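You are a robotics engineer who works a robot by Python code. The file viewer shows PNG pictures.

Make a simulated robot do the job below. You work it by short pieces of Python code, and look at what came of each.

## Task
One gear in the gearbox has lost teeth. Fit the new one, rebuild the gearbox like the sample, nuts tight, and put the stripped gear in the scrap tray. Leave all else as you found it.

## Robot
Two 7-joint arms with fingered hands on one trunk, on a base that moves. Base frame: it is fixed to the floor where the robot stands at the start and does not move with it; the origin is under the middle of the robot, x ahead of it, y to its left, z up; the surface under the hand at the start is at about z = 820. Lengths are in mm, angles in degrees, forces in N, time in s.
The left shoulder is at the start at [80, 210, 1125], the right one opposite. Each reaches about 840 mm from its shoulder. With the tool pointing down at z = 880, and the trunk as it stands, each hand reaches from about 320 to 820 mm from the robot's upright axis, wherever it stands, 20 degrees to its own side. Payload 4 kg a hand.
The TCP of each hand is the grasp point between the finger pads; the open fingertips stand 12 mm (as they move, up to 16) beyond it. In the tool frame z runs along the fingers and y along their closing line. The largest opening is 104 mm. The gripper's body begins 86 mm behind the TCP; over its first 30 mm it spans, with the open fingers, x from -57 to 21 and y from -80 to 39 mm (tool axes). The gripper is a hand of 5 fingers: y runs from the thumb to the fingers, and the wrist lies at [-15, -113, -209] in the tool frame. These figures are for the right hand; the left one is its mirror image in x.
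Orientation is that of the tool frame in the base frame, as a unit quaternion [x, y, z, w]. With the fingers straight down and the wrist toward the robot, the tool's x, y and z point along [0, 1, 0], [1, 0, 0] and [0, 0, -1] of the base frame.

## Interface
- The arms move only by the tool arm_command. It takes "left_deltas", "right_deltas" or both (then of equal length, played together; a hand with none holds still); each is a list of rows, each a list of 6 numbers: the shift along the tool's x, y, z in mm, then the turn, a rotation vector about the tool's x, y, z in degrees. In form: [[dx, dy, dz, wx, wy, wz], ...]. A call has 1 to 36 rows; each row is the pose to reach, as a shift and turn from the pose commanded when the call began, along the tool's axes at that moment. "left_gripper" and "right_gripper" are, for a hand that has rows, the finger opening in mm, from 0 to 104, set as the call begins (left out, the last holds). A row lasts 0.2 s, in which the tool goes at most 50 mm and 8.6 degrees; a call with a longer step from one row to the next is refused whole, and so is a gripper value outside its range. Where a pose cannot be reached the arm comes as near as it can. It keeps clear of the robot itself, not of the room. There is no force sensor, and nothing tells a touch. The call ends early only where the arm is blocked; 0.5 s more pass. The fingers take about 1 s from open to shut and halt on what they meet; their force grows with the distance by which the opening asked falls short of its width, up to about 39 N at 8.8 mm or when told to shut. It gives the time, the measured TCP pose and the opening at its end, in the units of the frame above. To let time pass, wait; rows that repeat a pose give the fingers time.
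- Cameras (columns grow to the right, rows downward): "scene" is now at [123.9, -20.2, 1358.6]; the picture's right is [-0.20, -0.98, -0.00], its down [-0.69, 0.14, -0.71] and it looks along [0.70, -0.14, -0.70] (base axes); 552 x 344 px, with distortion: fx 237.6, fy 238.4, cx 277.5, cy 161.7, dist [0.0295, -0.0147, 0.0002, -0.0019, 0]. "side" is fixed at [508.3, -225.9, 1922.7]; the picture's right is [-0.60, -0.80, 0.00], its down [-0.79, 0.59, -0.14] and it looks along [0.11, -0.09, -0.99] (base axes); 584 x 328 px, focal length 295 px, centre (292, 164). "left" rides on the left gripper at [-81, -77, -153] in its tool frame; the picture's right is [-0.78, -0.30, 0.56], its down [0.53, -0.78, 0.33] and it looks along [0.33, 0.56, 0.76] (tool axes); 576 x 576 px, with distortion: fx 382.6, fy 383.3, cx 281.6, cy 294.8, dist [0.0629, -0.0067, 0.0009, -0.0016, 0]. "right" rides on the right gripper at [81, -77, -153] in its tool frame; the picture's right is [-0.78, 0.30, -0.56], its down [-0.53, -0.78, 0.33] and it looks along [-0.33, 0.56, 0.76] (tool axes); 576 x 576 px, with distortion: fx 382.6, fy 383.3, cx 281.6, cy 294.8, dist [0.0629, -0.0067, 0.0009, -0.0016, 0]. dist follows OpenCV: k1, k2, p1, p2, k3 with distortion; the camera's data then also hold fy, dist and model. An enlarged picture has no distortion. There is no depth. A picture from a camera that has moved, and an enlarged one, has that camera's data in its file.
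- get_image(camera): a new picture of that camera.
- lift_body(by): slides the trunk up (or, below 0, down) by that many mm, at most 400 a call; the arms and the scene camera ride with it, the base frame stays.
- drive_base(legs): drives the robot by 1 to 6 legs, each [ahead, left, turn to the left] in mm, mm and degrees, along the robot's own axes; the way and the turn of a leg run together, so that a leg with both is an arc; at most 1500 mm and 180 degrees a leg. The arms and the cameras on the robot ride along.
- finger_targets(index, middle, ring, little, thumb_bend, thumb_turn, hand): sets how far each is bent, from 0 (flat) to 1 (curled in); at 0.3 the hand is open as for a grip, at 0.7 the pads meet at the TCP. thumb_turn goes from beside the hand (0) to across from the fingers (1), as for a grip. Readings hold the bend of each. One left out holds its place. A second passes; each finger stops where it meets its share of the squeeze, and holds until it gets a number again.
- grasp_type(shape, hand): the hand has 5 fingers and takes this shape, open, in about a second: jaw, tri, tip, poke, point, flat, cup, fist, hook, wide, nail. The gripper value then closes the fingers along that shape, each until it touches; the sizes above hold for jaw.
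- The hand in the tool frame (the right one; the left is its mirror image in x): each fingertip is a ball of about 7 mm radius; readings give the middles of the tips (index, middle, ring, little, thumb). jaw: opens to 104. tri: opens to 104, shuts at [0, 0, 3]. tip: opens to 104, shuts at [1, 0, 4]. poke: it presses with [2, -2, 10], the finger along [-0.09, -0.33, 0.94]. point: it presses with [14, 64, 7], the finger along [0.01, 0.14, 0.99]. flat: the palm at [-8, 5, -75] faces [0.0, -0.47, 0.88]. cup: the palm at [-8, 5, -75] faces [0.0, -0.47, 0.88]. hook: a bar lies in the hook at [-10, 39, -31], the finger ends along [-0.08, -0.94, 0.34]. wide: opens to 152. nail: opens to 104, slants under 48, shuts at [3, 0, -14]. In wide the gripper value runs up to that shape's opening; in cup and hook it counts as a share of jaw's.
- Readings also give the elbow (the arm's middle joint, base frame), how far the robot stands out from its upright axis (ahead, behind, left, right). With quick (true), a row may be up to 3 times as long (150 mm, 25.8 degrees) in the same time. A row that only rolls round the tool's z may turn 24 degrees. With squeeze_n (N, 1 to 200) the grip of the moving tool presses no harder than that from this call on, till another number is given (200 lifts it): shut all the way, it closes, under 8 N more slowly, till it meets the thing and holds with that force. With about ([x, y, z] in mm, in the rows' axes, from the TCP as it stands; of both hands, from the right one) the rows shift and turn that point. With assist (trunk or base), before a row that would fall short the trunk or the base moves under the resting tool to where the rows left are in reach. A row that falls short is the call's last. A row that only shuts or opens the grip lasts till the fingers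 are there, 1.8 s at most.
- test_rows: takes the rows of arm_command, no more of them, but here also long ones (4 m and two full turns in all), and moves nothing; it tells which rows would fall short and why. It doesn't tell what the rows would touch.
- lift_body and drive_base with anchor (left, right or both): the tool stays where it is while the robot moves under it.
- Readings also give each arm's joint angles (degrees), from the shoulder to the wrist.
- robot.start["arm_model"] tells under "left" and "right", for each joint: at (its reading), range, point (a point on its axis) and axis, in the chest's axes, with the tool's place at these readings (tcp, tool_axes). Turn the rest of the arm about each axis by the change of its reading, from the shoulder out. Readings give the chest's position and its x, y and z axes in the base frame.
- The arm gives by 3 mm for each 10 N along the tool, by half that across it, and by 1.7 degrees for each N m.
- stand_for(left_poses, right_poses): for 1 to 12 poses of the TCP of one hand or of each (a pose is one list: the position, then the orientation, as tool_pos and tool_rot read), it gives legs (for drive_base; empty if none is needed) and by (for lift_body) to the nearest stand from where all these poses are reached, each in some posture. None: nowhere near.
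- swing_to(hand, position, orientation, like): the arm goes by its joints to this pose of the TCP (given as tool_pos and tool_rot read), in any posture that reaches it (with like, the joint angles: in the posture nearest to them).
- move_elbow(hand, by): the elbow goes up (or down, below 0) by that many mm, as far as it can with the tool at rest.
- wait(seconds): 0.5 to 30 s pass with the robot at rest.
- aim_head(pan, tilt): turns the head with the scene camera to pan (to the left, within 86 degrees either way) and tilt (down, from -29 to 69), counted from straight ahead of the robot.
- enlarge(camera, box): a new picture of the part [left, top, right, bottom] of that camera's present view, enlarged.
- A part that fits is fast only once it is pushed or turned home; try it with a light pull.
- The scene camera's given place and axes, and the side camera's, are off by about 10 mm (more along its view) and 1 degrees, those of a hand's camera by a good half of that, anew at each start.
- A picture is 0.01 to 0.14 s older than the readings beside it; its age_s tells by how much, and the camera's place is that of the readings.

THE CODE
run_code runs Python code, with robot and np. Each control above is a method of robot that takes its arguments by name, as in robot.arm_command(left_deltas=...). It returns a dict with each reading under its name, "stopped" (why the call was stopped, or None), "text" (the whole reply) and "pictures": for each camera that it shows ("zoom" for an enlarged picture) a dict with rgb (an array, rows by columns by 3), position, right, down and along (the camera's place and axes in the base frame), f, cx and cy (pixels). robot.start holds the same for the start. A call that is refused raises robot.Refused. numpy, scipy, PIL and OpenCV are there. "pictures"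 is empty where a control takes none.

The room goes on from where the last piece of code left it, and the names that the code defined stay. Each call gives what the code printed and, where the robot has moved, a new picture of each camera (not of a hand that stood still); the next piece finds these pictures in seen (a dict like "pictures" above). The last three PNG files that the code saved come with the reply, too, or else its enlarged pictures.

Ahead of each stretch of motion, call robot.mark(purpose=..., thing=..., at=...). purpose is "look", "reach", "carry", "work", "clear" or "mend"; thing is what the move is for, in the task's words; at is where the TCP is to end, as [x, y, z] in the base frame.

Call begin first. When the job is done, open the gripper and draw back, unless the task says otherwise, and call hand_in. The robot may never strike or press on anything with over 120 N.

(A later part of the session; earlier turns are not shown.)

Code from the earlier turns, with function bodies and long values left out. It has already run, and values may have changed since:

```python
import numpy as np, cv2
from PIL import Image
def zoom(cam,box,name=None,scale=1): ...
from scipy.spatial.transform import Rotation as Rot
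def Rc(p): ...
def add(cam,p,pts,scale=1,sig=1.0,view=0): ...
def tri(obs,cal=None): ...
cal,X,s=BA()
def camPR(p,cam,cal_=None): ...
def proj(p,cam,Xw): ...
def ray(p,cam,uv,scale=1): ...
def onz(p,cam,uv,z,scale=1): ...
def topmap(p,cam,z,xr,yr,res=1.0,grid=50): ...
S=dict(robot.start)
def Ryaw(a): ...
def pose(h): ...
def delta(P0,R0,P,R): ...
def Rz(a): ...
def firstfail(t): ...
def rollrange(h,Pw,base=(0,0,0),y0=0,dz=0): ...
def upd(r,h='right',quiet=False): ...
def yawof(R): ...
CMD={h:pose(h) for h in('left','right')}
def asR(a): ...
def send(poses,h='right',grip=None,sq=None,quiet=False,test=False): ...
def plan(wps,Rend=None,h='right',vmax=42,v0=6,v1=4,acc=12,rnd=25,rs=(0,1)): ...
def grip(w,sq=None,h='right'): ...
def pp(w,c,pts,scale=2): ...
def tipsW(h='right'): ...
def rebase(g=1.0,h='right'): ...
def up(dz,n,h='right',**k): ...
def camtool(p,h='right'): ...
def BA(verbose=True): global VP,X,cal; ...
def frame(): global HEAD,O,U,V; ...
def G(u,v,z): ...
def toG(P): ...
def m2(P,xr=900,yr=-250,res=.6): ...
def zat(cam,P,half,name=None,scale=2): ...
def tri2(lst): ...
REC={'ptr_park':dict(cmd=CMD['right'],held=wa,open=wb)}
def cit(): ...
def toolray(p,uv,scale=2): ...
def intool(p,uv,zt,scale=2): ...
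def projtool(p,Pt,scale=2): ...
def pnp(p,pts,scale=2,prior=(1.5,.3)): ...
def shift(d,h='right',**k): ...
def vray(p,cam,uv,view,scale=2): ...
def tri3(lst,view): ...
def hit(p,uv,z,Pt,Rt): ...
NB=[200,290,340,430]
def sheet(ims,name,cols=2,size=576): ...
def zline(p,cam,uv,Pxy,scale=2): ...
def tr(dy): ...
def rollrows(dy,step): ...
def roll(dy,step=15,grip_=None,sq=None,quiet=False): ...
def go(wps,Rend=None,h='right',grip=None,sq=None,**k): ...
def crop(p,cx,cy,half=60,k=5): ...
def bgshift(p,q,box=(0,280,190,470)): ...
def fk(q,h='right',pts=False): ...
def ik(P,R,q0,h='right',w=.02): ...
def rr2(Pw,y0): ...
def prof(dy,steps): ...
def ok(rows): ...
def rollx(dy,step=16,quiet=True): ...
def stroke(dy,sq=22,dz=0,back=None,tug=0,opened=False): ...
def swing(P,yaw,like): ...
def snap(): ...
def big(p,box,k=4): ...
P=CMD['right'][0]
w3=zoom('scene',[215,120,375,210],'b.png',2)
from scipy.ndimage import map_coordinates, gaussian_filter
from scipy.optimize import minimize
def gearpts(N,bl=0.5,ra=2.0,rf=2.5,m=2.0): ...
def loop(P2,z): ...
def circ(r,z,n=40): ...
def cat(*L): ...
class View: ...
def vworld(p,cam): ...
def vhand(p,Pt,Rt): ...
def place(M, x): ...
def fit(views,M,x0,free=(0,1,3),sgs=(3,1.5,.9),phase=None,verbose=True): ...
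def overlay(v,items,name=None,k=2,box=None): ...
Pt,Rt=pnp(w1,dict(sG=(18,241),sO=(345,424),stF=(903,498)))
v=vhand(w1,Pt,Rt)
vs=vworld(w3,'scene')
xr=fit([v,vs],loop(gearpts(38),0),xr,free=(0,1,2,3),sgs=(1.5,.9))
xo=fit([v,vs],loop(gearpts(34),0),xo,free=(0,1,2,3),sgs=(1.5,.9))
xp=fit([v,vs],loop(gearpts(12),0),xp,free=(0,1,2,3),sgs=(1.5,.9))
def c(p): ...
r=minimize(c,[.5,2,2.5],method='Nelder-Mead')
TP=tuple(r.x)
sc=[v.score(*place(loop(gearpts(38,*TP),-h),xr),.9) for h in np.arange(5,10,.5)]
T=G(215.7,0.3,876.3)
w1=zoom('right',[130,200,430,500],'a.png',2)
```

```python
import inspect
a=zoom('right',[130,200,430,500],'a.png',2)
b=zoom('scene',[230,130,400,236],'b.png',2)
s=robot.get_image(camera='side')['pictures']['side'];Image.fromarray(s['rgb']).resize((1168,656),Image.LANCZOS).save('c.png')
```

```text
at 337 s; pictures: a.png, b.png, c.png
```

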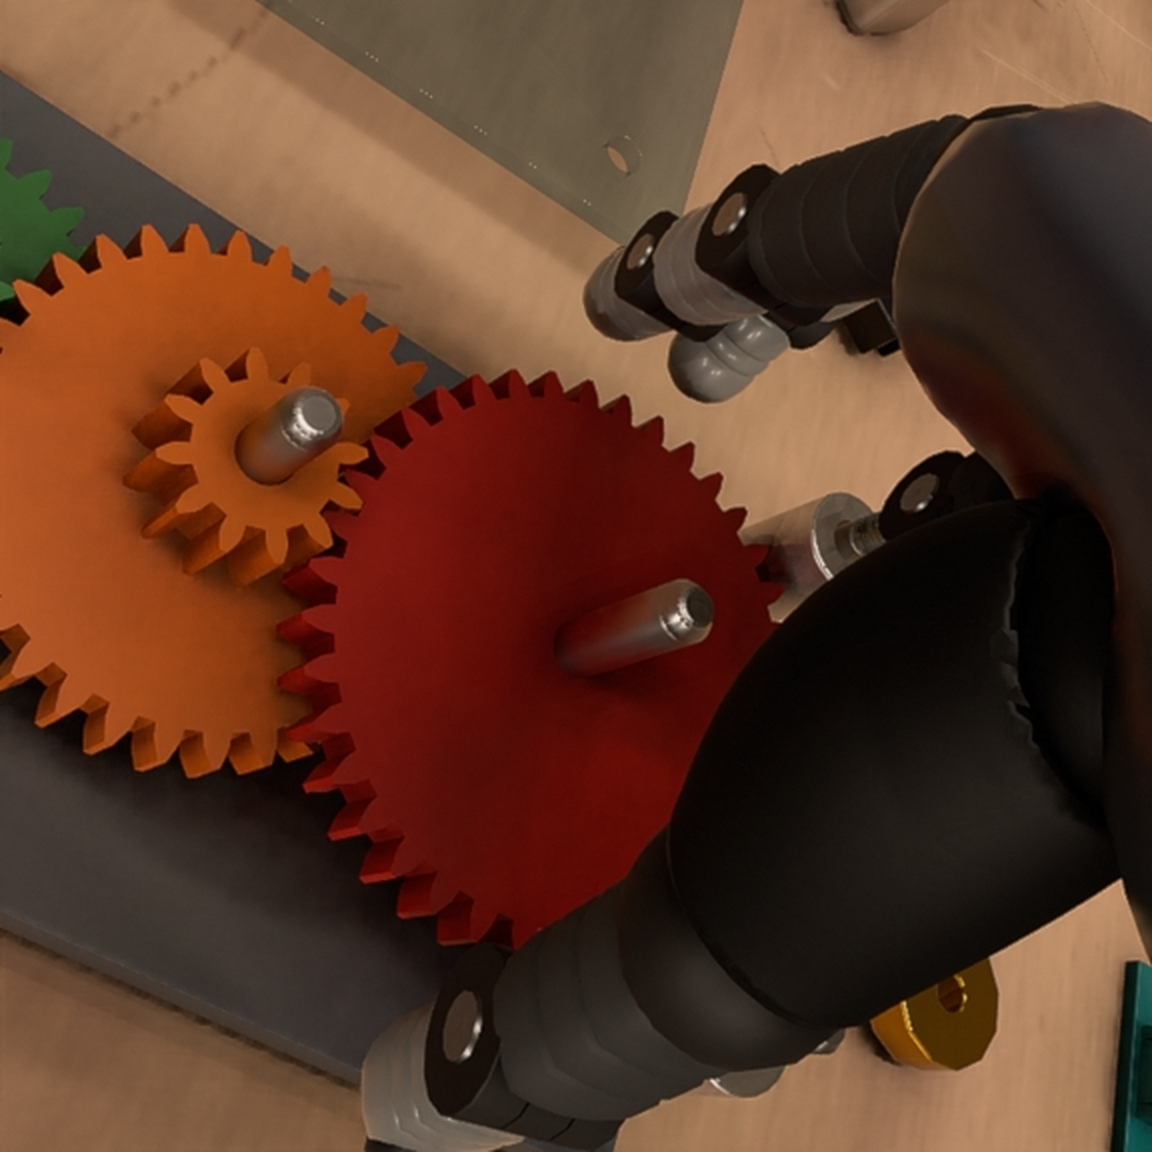

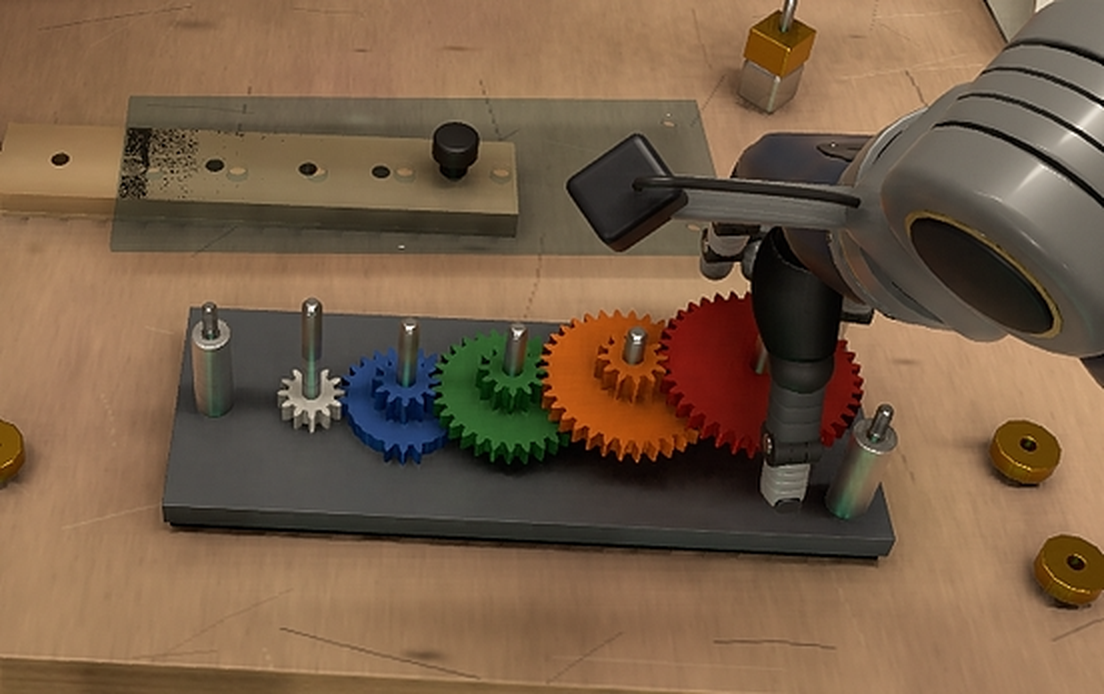

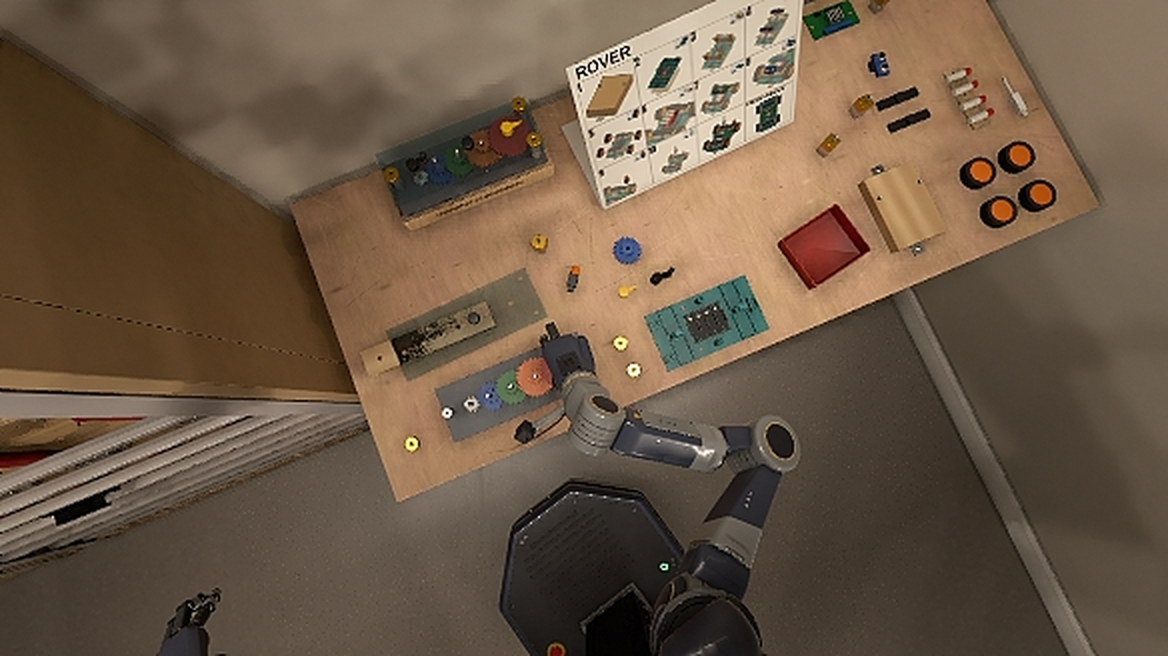

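```python
RB=[130,200,430,500]
g0=zoom('right',RB)
robot.mark(purpose='reach',thing='red output gear',at=[float(x) for x in CMD['right'][0]])
grip(60,16)
g1=zoom('right',RB,'a.png',2)
b=zoom('scene',[230,130,400,236],'b.png',2)
print(S['right_gripper_width'])
```

```text
t=337.8 stop: None P [ 596.  -243.3  876.6] yaw -14.0 err [ 1.97 -1.58  0.3 ] [0.02 0.16 0.28] w 74.6
 tips [9.5, 42.4, 5.0] [-10.1, 42.6, 4.0] [-0.1, -41.7, 4.0]
74.6
at 338 s; pictures: scene, right, side, a.png, b.png
```

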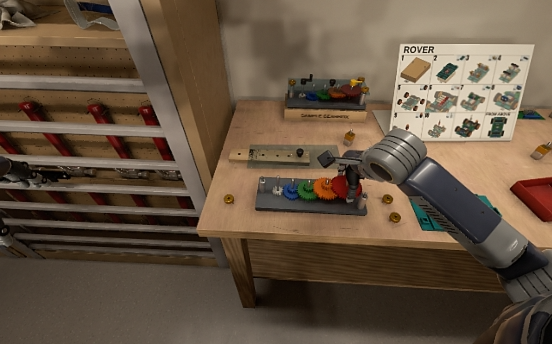

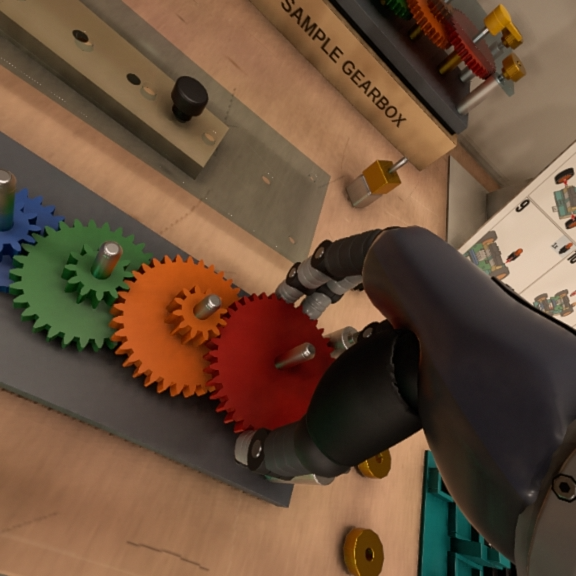

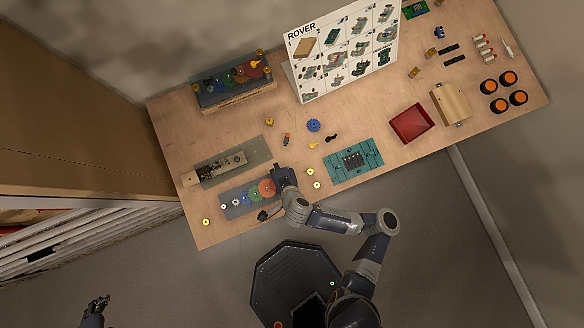

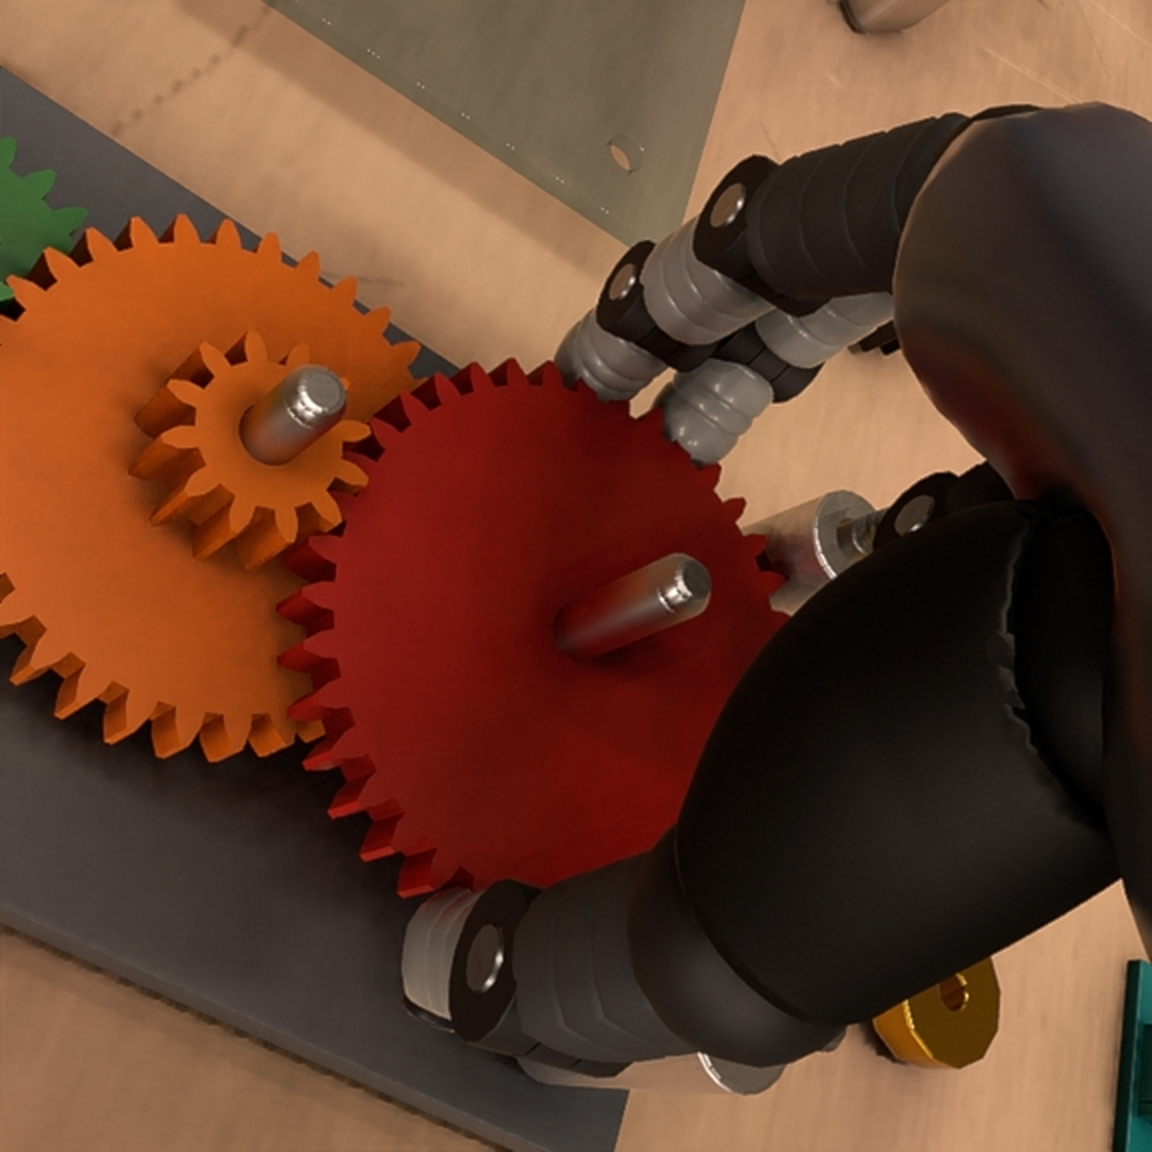

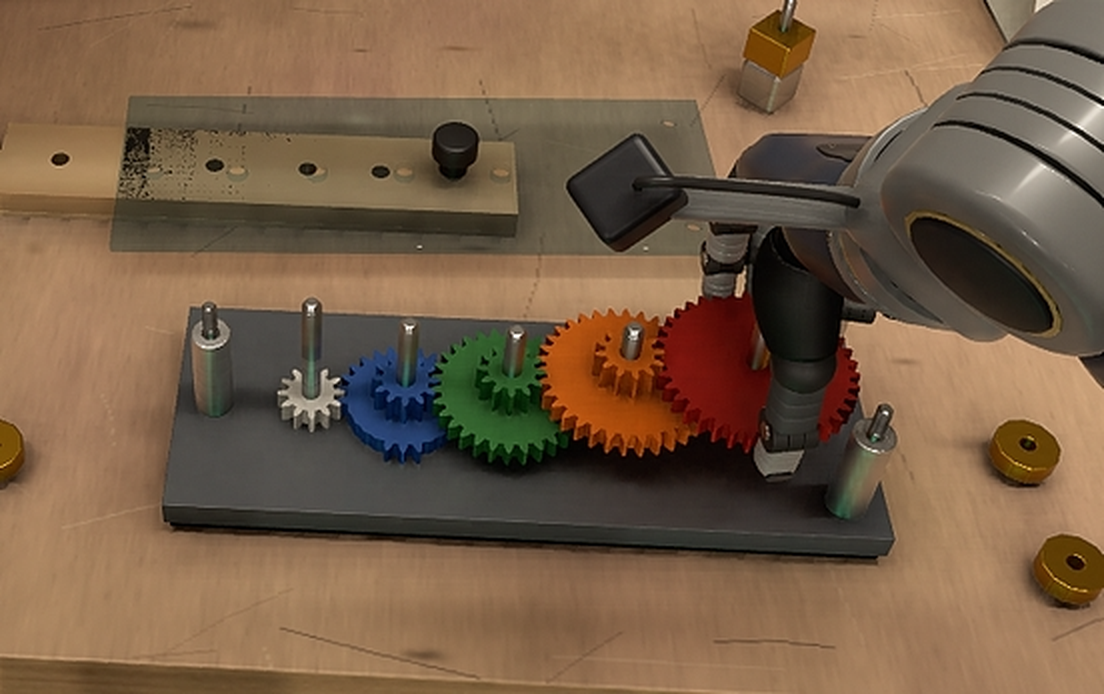

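```python
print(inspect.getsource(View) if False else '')
print(TP)
def redM():
    return cat([loop(gearpts(38,*TP),0)]) if False else loop(gearpts(38,*TP),0)
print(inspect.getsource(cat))
Pt,Rt=CMD['right']
print(REC['phase0'])
for nm,g in(('before',g0),('after',g1)):
    v=vhand(g,Pt+[0,-0.8,0],Rt)
    xr=fit([v],loop(gearpts(38,*TP),0),[*G(215.7,0,876.9),0,0,0],free=(0,1,3),phase=360/38)
    xo=fit([v],loop(gearpts(34,*TP),0),[*G(165.5,0,866.9),0,0,0],free=(0,1,3),phase=360/34)
    xp=fit([v],loop(gearpts(12,*TP),0),[*G(165.5,0,879.1),0,0,0],free=(0,1,3),phase=30)
    overlay(v,[place(loop(gearpts(38,*TP),0),xr)[0],place(loop(gearpts(34,*TP),0),xo)[0],place(loop(gearpts(12,*TP),0),xp)[0]],nm+'.png')
for g,uvs in((g0,[(695,605),(318,408)]),(g1,[(690,578),(322,388)])):
    v=vhand(g,Pt+[0,-0.8,0],Rt)
    for uv,z in zip(uvs,(902.4,894.5)):
        q=intool(g,uv,876.3-z);print(q,toG(Pt+[0,-.8,0]+Rt@q))
```

```text
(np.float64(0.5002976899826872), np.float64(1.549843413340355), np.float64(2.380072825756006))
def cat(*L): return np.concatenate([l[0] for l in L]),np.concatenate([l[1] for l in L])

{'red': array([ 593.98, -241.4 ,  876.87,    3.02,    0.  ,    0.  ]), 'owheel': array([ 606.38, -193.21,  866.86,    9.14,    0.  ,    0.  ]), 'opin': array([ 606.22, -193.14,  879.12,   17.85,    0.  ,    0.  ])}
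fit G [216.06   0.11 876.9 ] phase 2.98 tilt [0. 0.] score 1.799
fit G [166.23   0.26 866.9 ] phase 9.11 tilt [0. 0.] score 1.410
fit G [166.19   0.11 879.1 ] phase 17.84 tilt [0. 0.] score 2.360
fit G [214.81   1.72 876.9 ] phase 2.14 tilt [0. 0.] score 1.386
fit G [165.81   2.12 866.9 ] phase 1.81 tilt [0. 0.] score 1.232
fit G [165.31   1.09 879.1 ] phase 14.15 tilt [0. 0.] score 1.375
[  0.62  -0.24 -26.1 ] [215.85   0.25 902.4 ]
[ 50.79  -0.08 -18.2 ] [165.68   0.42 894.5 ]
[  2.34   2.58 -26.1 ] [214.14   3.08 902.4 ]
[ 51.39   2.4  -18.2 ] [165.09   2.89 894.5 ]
at 338 s; pictures: before.png, after.png
```

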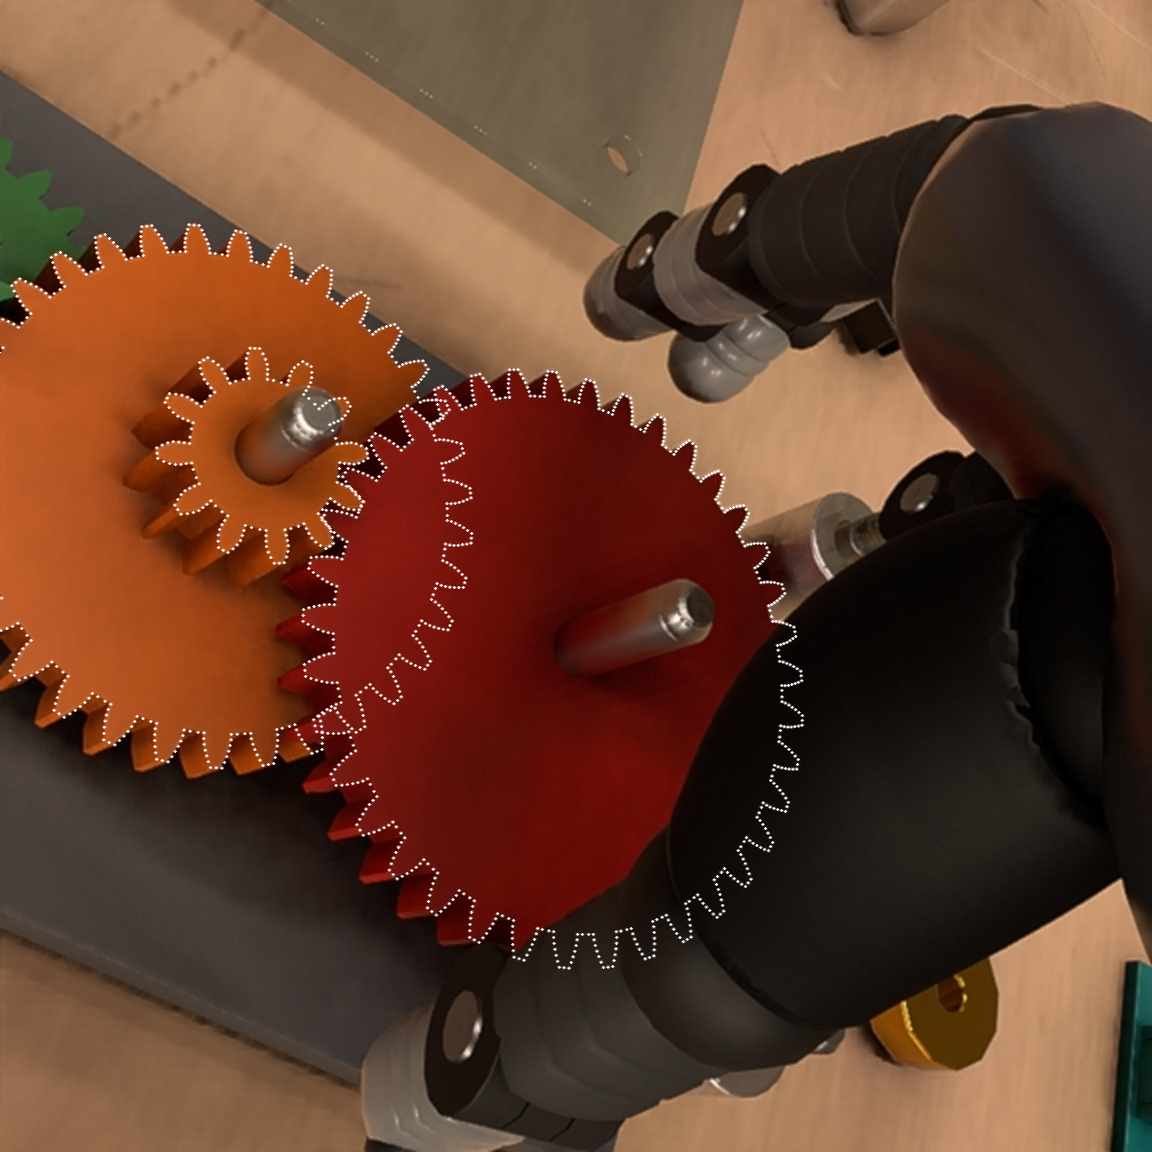

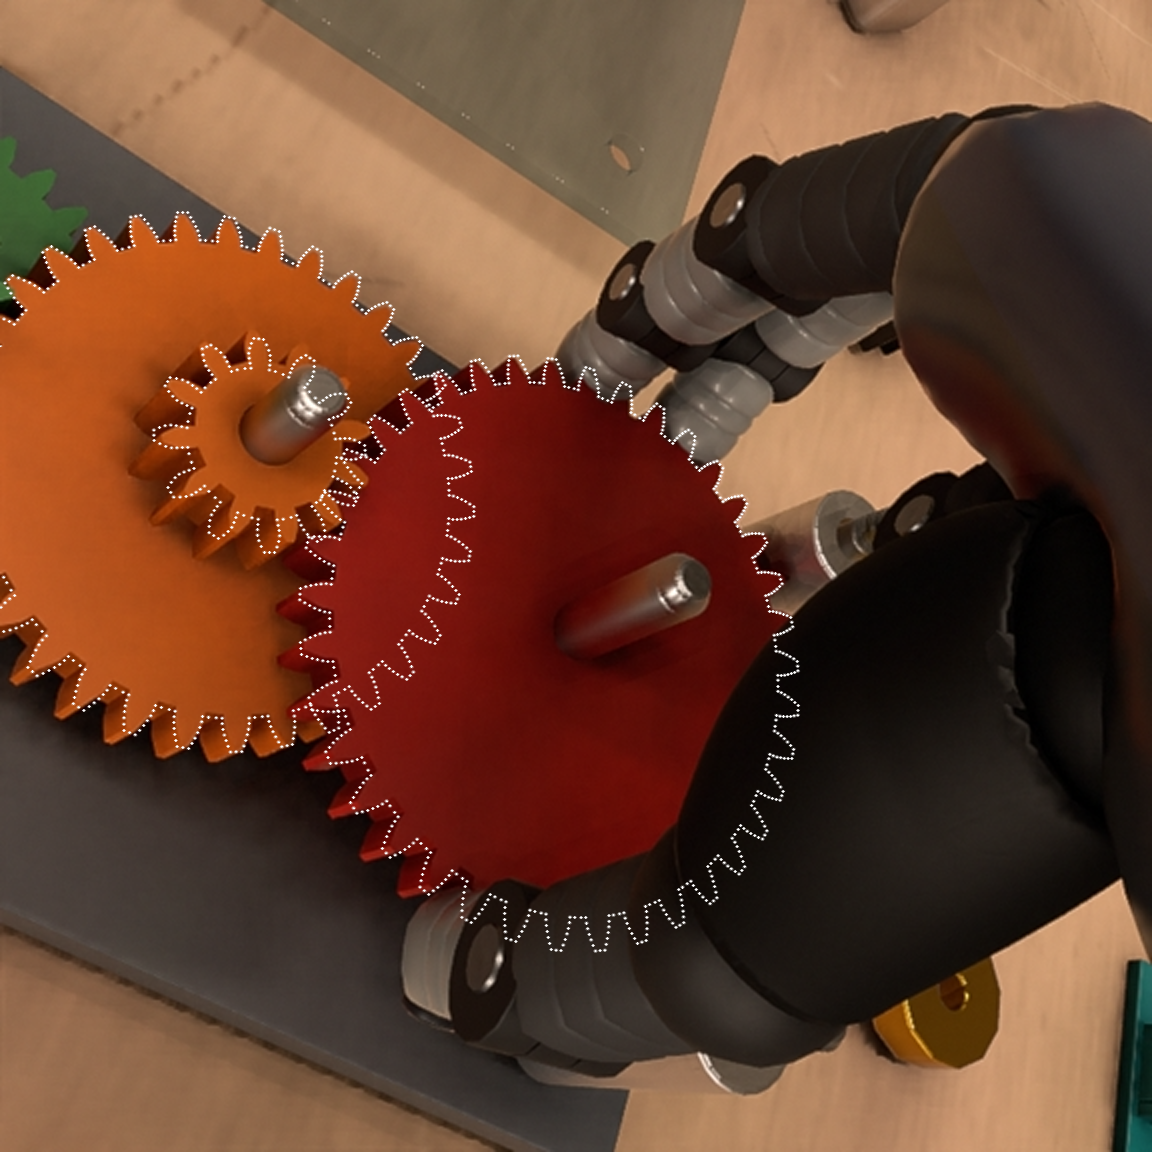

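```python
P,R=CMD['right']
P1=P+1.3*U-1.7*V
robot.mark(purpose='carry',thing='red output gear',at=[float(x) for x in P1+[0,0,60]])
send([(P1,R),(P1+[0,0,1.5],R),(P1+[0,0,4.5],R)])
g2=zoom('right',RB,'a.png',2)
b=zoom('scene',[270,160,380,229],'b.png',2)
```

```text
t=338.9 stop: None P [ 593.7 -243.7  880.5] yaw -14.1 err [ 1.63 -1.14 -0.3 ] [-0.09 -0.07  0.19] w 71.8
at 339 s; pictures: scene, right, side, a.png, b.png
```

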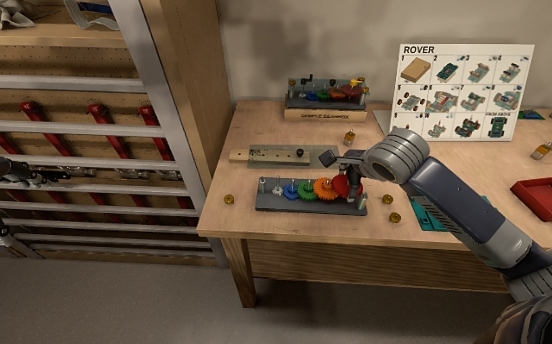

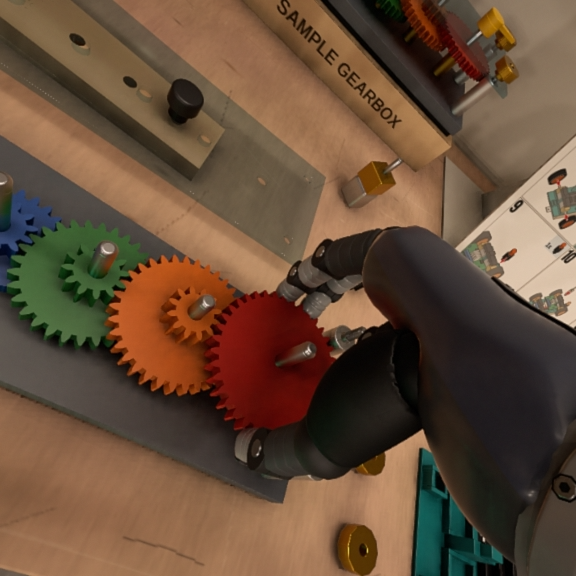

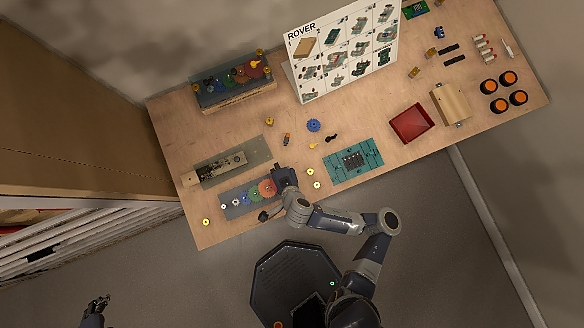

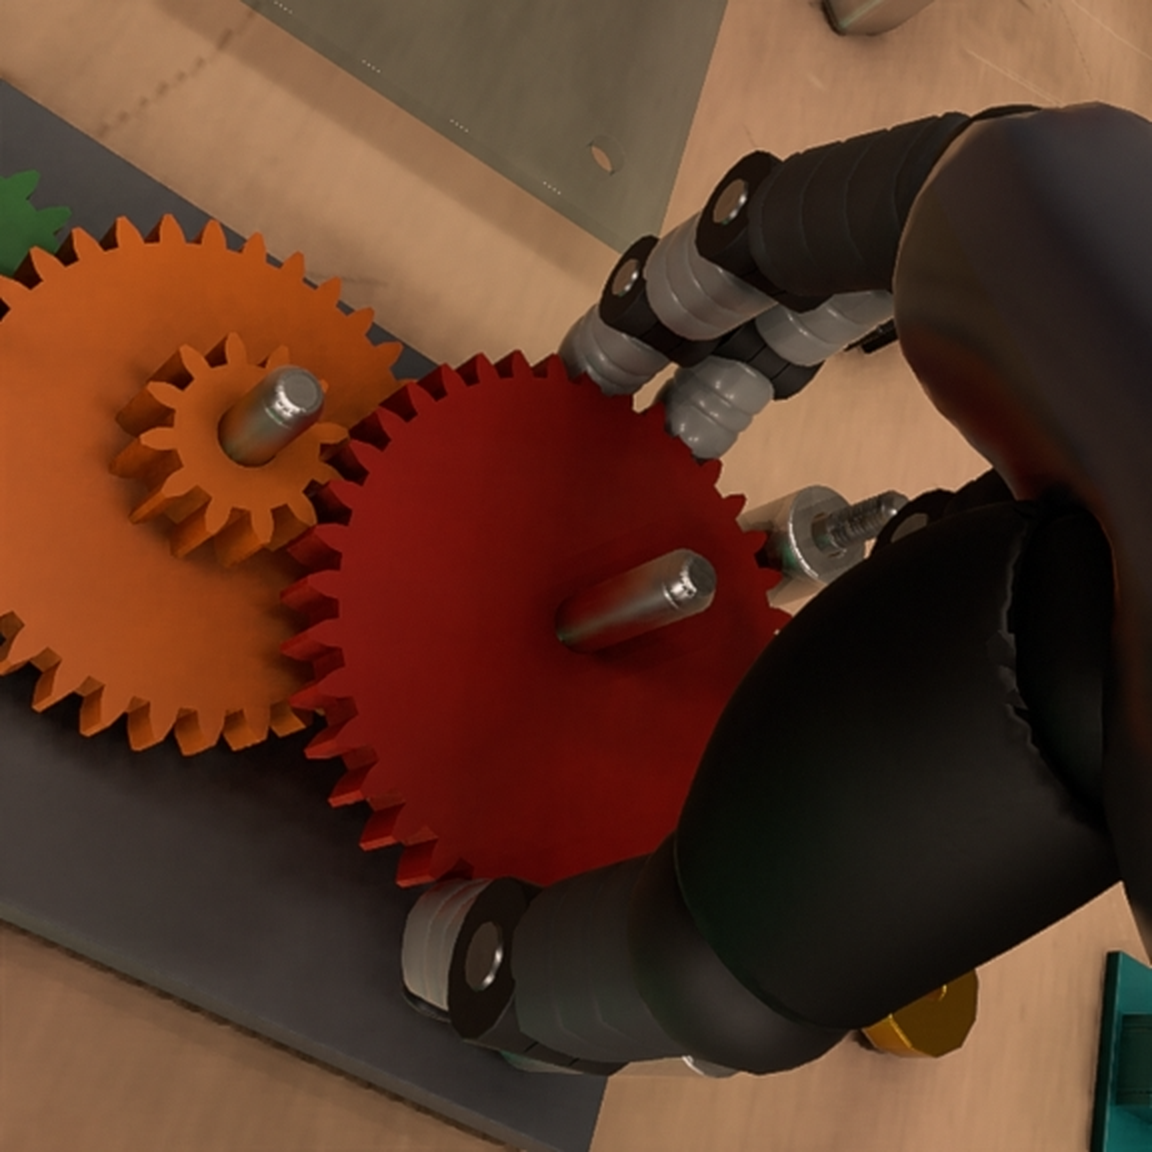

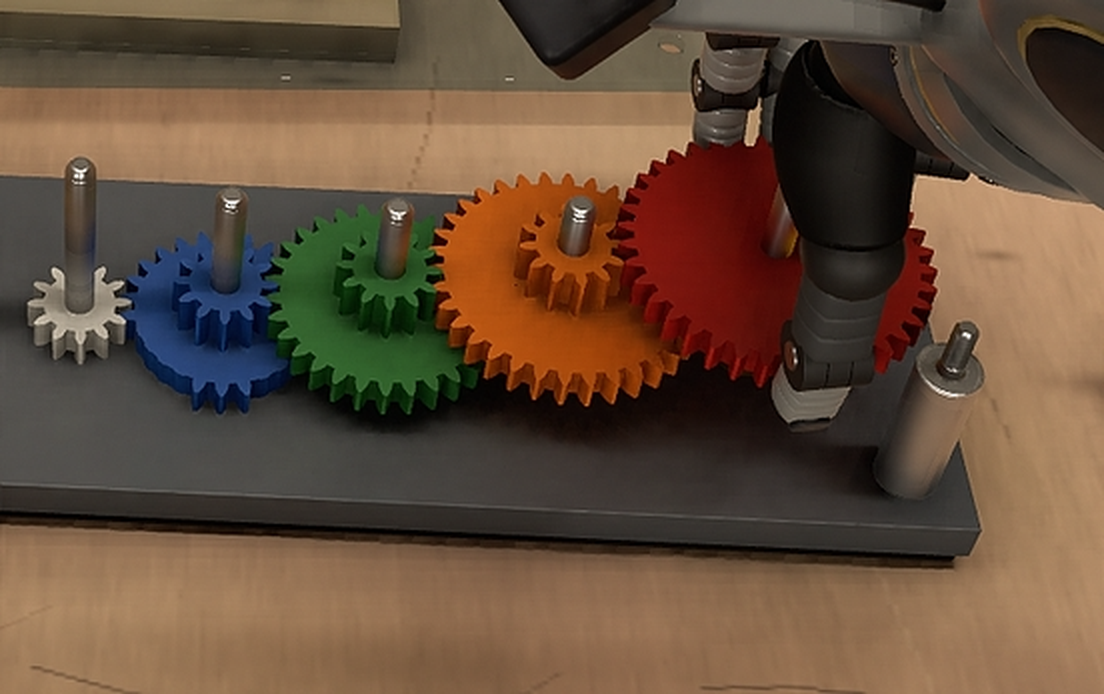

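```python
sc=zoom('scene',[270,160,380,229])
Pt,Rt=CMD['right']
vh=vhand(g2,Pt+[0,-0.8,0],Rt);vs=vworld(sc,'scene')
MR=loop(gearpts(38,*TP),0)
def comp(N,dz=12.2,dph=0):
    a=loop(gearpts(N,*TP),0);b=loop(gearpts(12,*TP)@Rz(dph)[:2,:2].T,dz);return cat(a,b)
MO=comp(34,12.25,17.85-9.14)
xr=fit([vh,vs],MR,[*G(216,0,881),0,0,0],free=(0,1,2,3,4,5),phase=360/38)
best=None
for ph in np.arange(-6,15,1.5):
    x=fit([vh,vs],MO,[*G(165.7,1,868),ph,0,0],free=(0,1,2,3,4,5),verbose=False,sgs=(2,1))
    s_=sum(v.score(*place(MO,x),1) for v in(vh,vs))
    if best is None or s_>best[0]:best=(s_,x)
xo=best[1];print(best[0],toG(xo[:3]),xo[3:])
overlay(vh,[place(MR,xr)[0],place(MO,xo)[0]],'a.png');overlay(vs,[place(MR,xr)[0],place(MO,xo)[0]],'b.png')
```

```text
fit G [215.94   1.14 881.9 ] phase 1.58 tilt [1.05 1.57] score 3.494
3.626764370737546 [165.5    1.53 866.73] [11.54  0.2   0.38]
at 339 s; pictures: a.png, b.png
```

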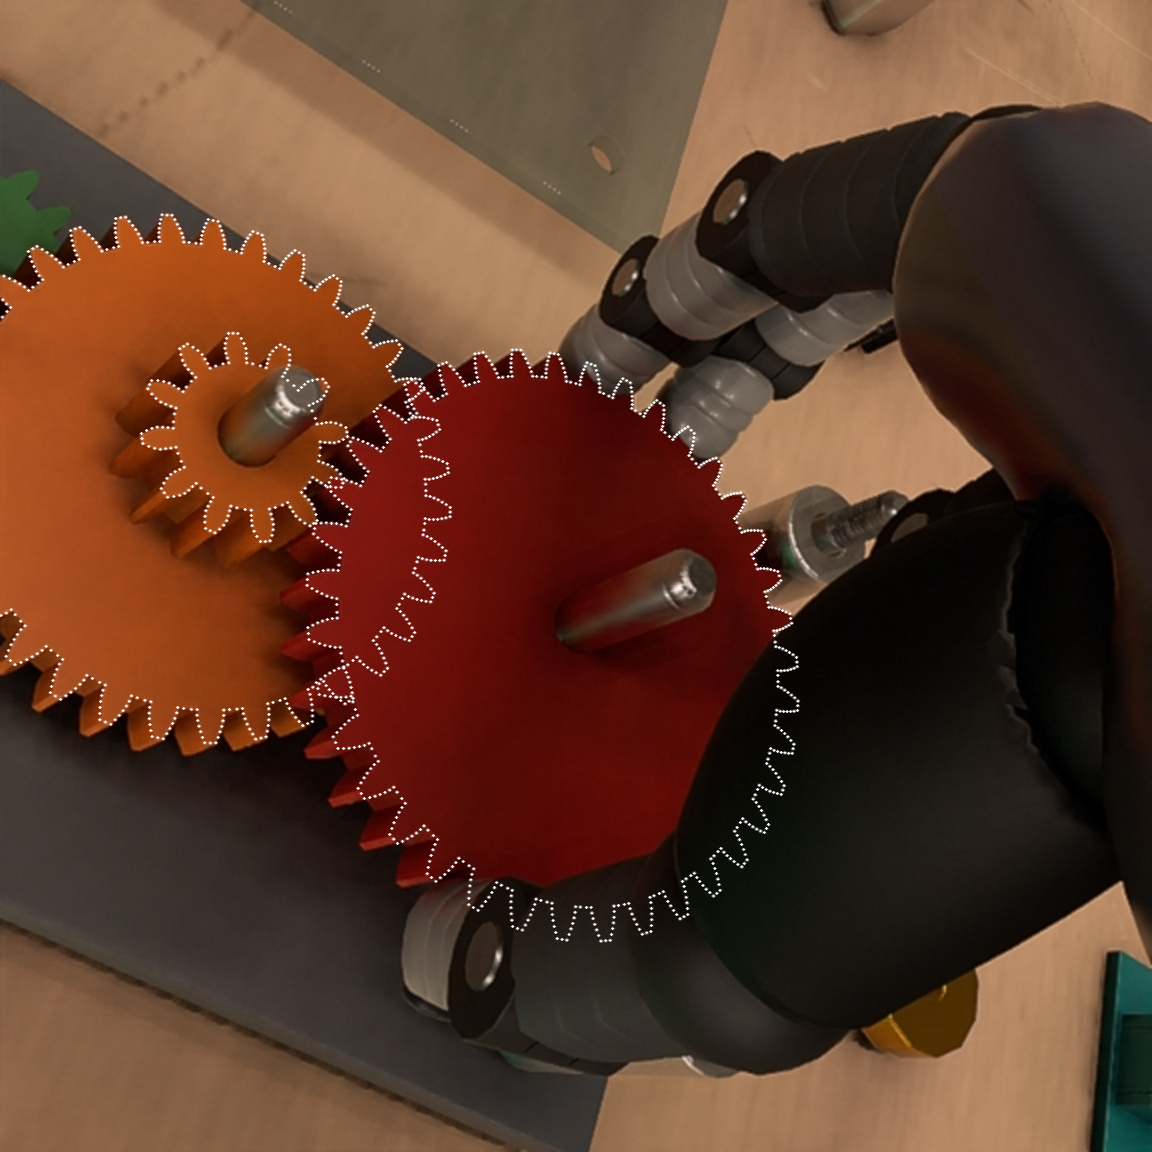

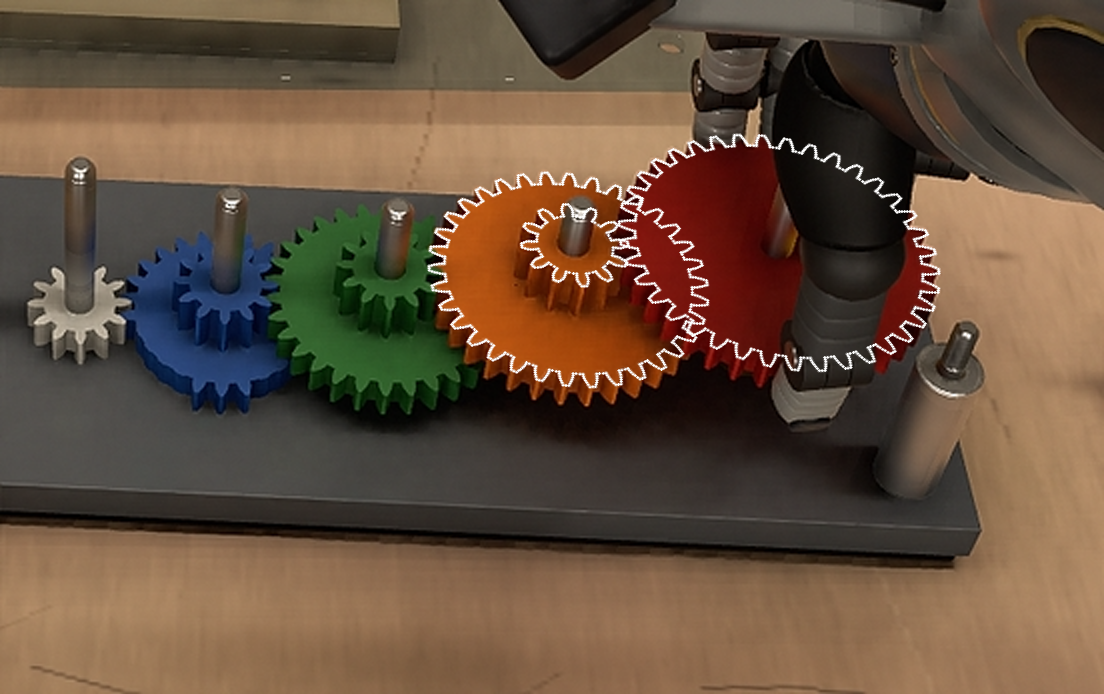

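```python
P,R=CMD['right'];print(X['h1'],toG(X['h1']))
REC['red_pick']=dict(cmd=(P-[0,0,4.5],R),x=xr)
H1=X['h1'].copy()
tgt=np.array([H1[0],H1[1],903.])-Ryaw(25)@np.array([1.2,2.2,0])
robot.mark(purpose='carry',thing='red output gear',at=[float(x) for x in tgt])
go([[P[0],P[1],950],[tgt[0],tgt[1],940],tgt],25,v0=4,acc=8,rnd=28,rs=(.2,.9),vmax=38)
g3=zoom('right',RB,'a.png',2)
b=zat('scene',[H1[0],H1[1],875],40,'b.png')
pp(b,'scene',{'h1':H1})
```

```text
[806.44  18.29 840.43] [-88.6  142.15 840.43]
t=343.0 stop: None P [806.5  14.7 903.6] yaw 24.7 err [ 1.55 -1.58  0.6 ] [-0.06 -0.1  -0.25] w 70.3
scene {'h1': [571.0, 470.0]}
at 343 s; pictures: scene, right, side, a.png, b.png
```

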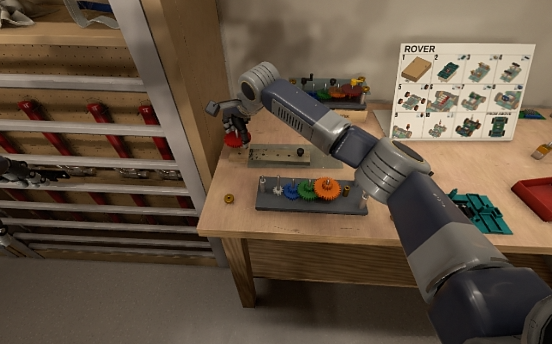

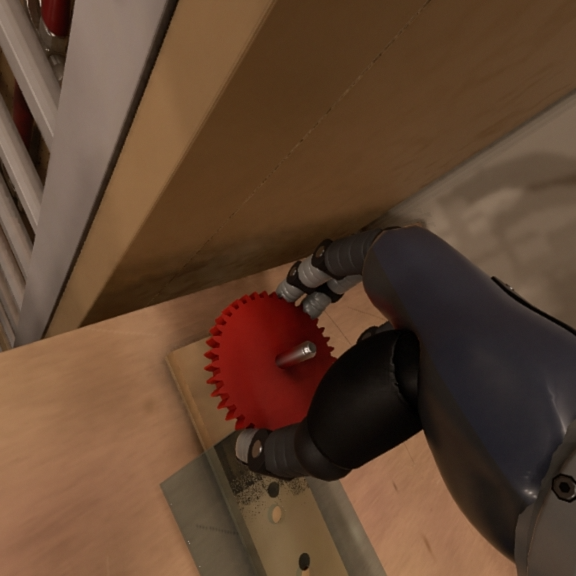

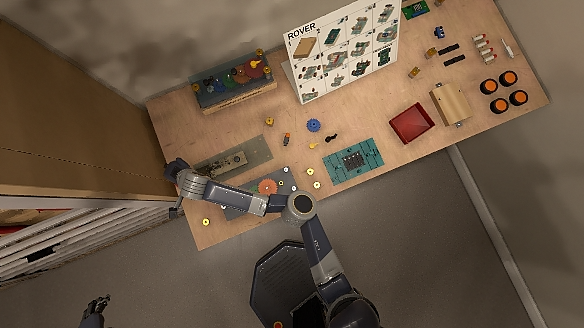

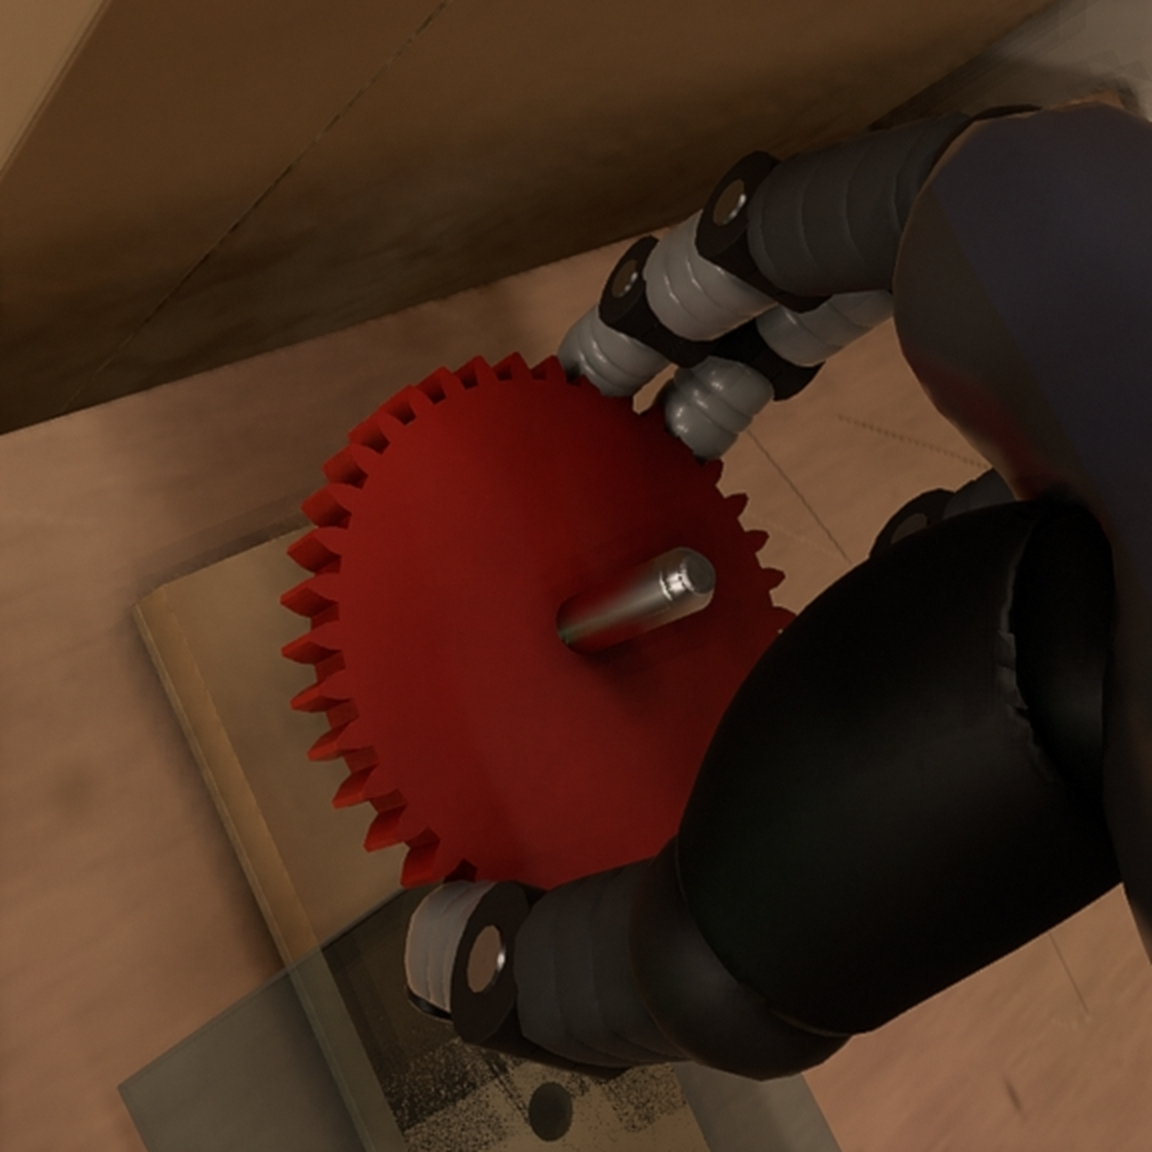

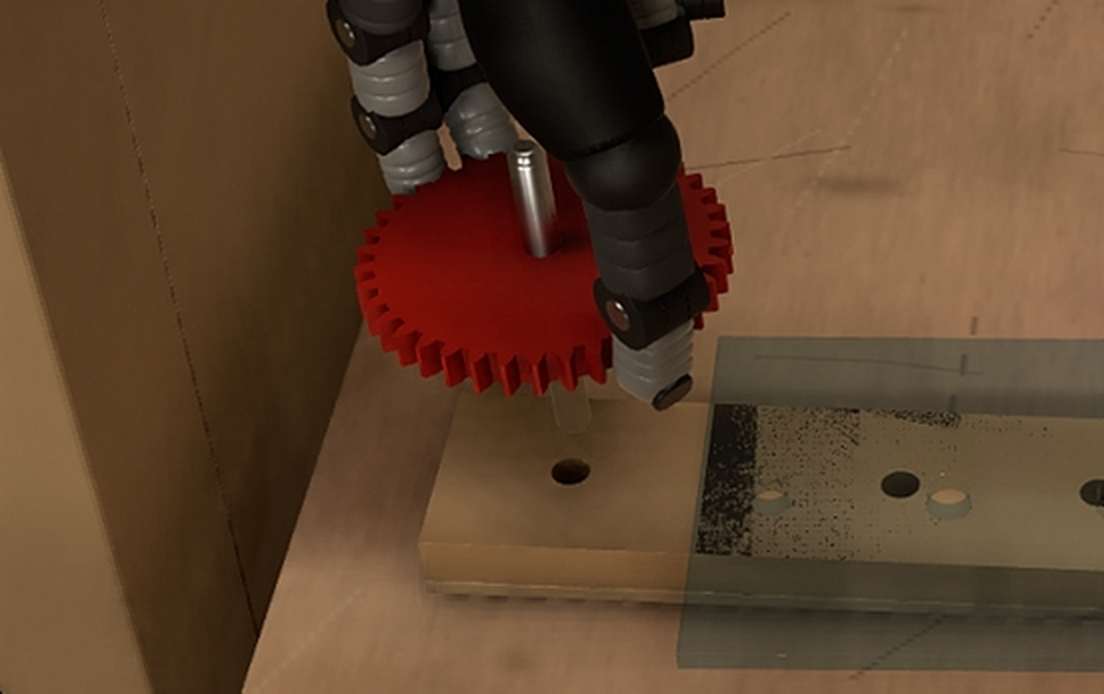

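```python
a=zoom('scene',[295,165,385,221],'a.png',2)
f=zat('scene',[H1[0],H1[1],865],24,'b.png')
im=f['rgb'].astype(float);sub=im[130:300,200:360];sub=(sub-sub.min())/(np.percentile(sub,99)-sub.min());Image.fromarray((np.clip(sub,0,1)*255).astype(np.uint8)).resize((960,1020),Image.BICUBIC).save('c.png')
Pt,Rt=CMD['right']
vh=vhand(g3,Pt+[0,-0.8,0],Rt);vs=vworld(b,'scene')
xr=fit([vh,vs],MR,[H1[0],H1[1],904,0,0,0],free=(0,1,2,3,4,5),phase=360/38)
print(xr, H1)
xr1=fit([vh],MR,xr,free=(0,1,2,3,4,5));print(xr1, (xr1[:3]-Pt-[0,-.8,0])@Rt)
xr2=fit([vs],MR,xr,free=(0,1,3));print(xr2)
ax=Rot.from_rotvec(np.radians([xr[4],xr[5],0])).apply([0,0,1])
pp(f,'scene',{'h1':H1,'foot':xr[:3]-48*ax,'top':xr[:3]+25.5*ax})
pp(b,'scene',{'h1':H1,'foot':xr[:3]-48*ax,'top':xr[:3]+25.5*ax})
```

```text
fit G [-88.08 142.51 903.63] phase 3.09 tilt [-0.25  1.37] score 2.780
[806.65  17.7  903.63   3.09  -0.25   1.37] [806.44  18.29 840.43]
fit G [-88.18 142.9  903.32] phase 3.17 tilt [-1.21  1.41] score 1.538
[807.05  17.7  903.32   3.17  -1.21   1.41] [ 1.13  2.84 -0.32]
fit G [-87.65 142.63 903.63] phase 2.23 tilt [-0.25  1.37] score 1.493
[806.66  17.26 903.63   2.23  -0.25   1.37]
scene {'h1': [585.0, 506.0], 'foot': [579.0, 426.0]}
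scene {'h1': [571.0, 470.0], 'foot': [567.0, 422.0], 'top': [526.0, 151.0]}
at 343 s; pictures: a.png, b.png, c.png
```

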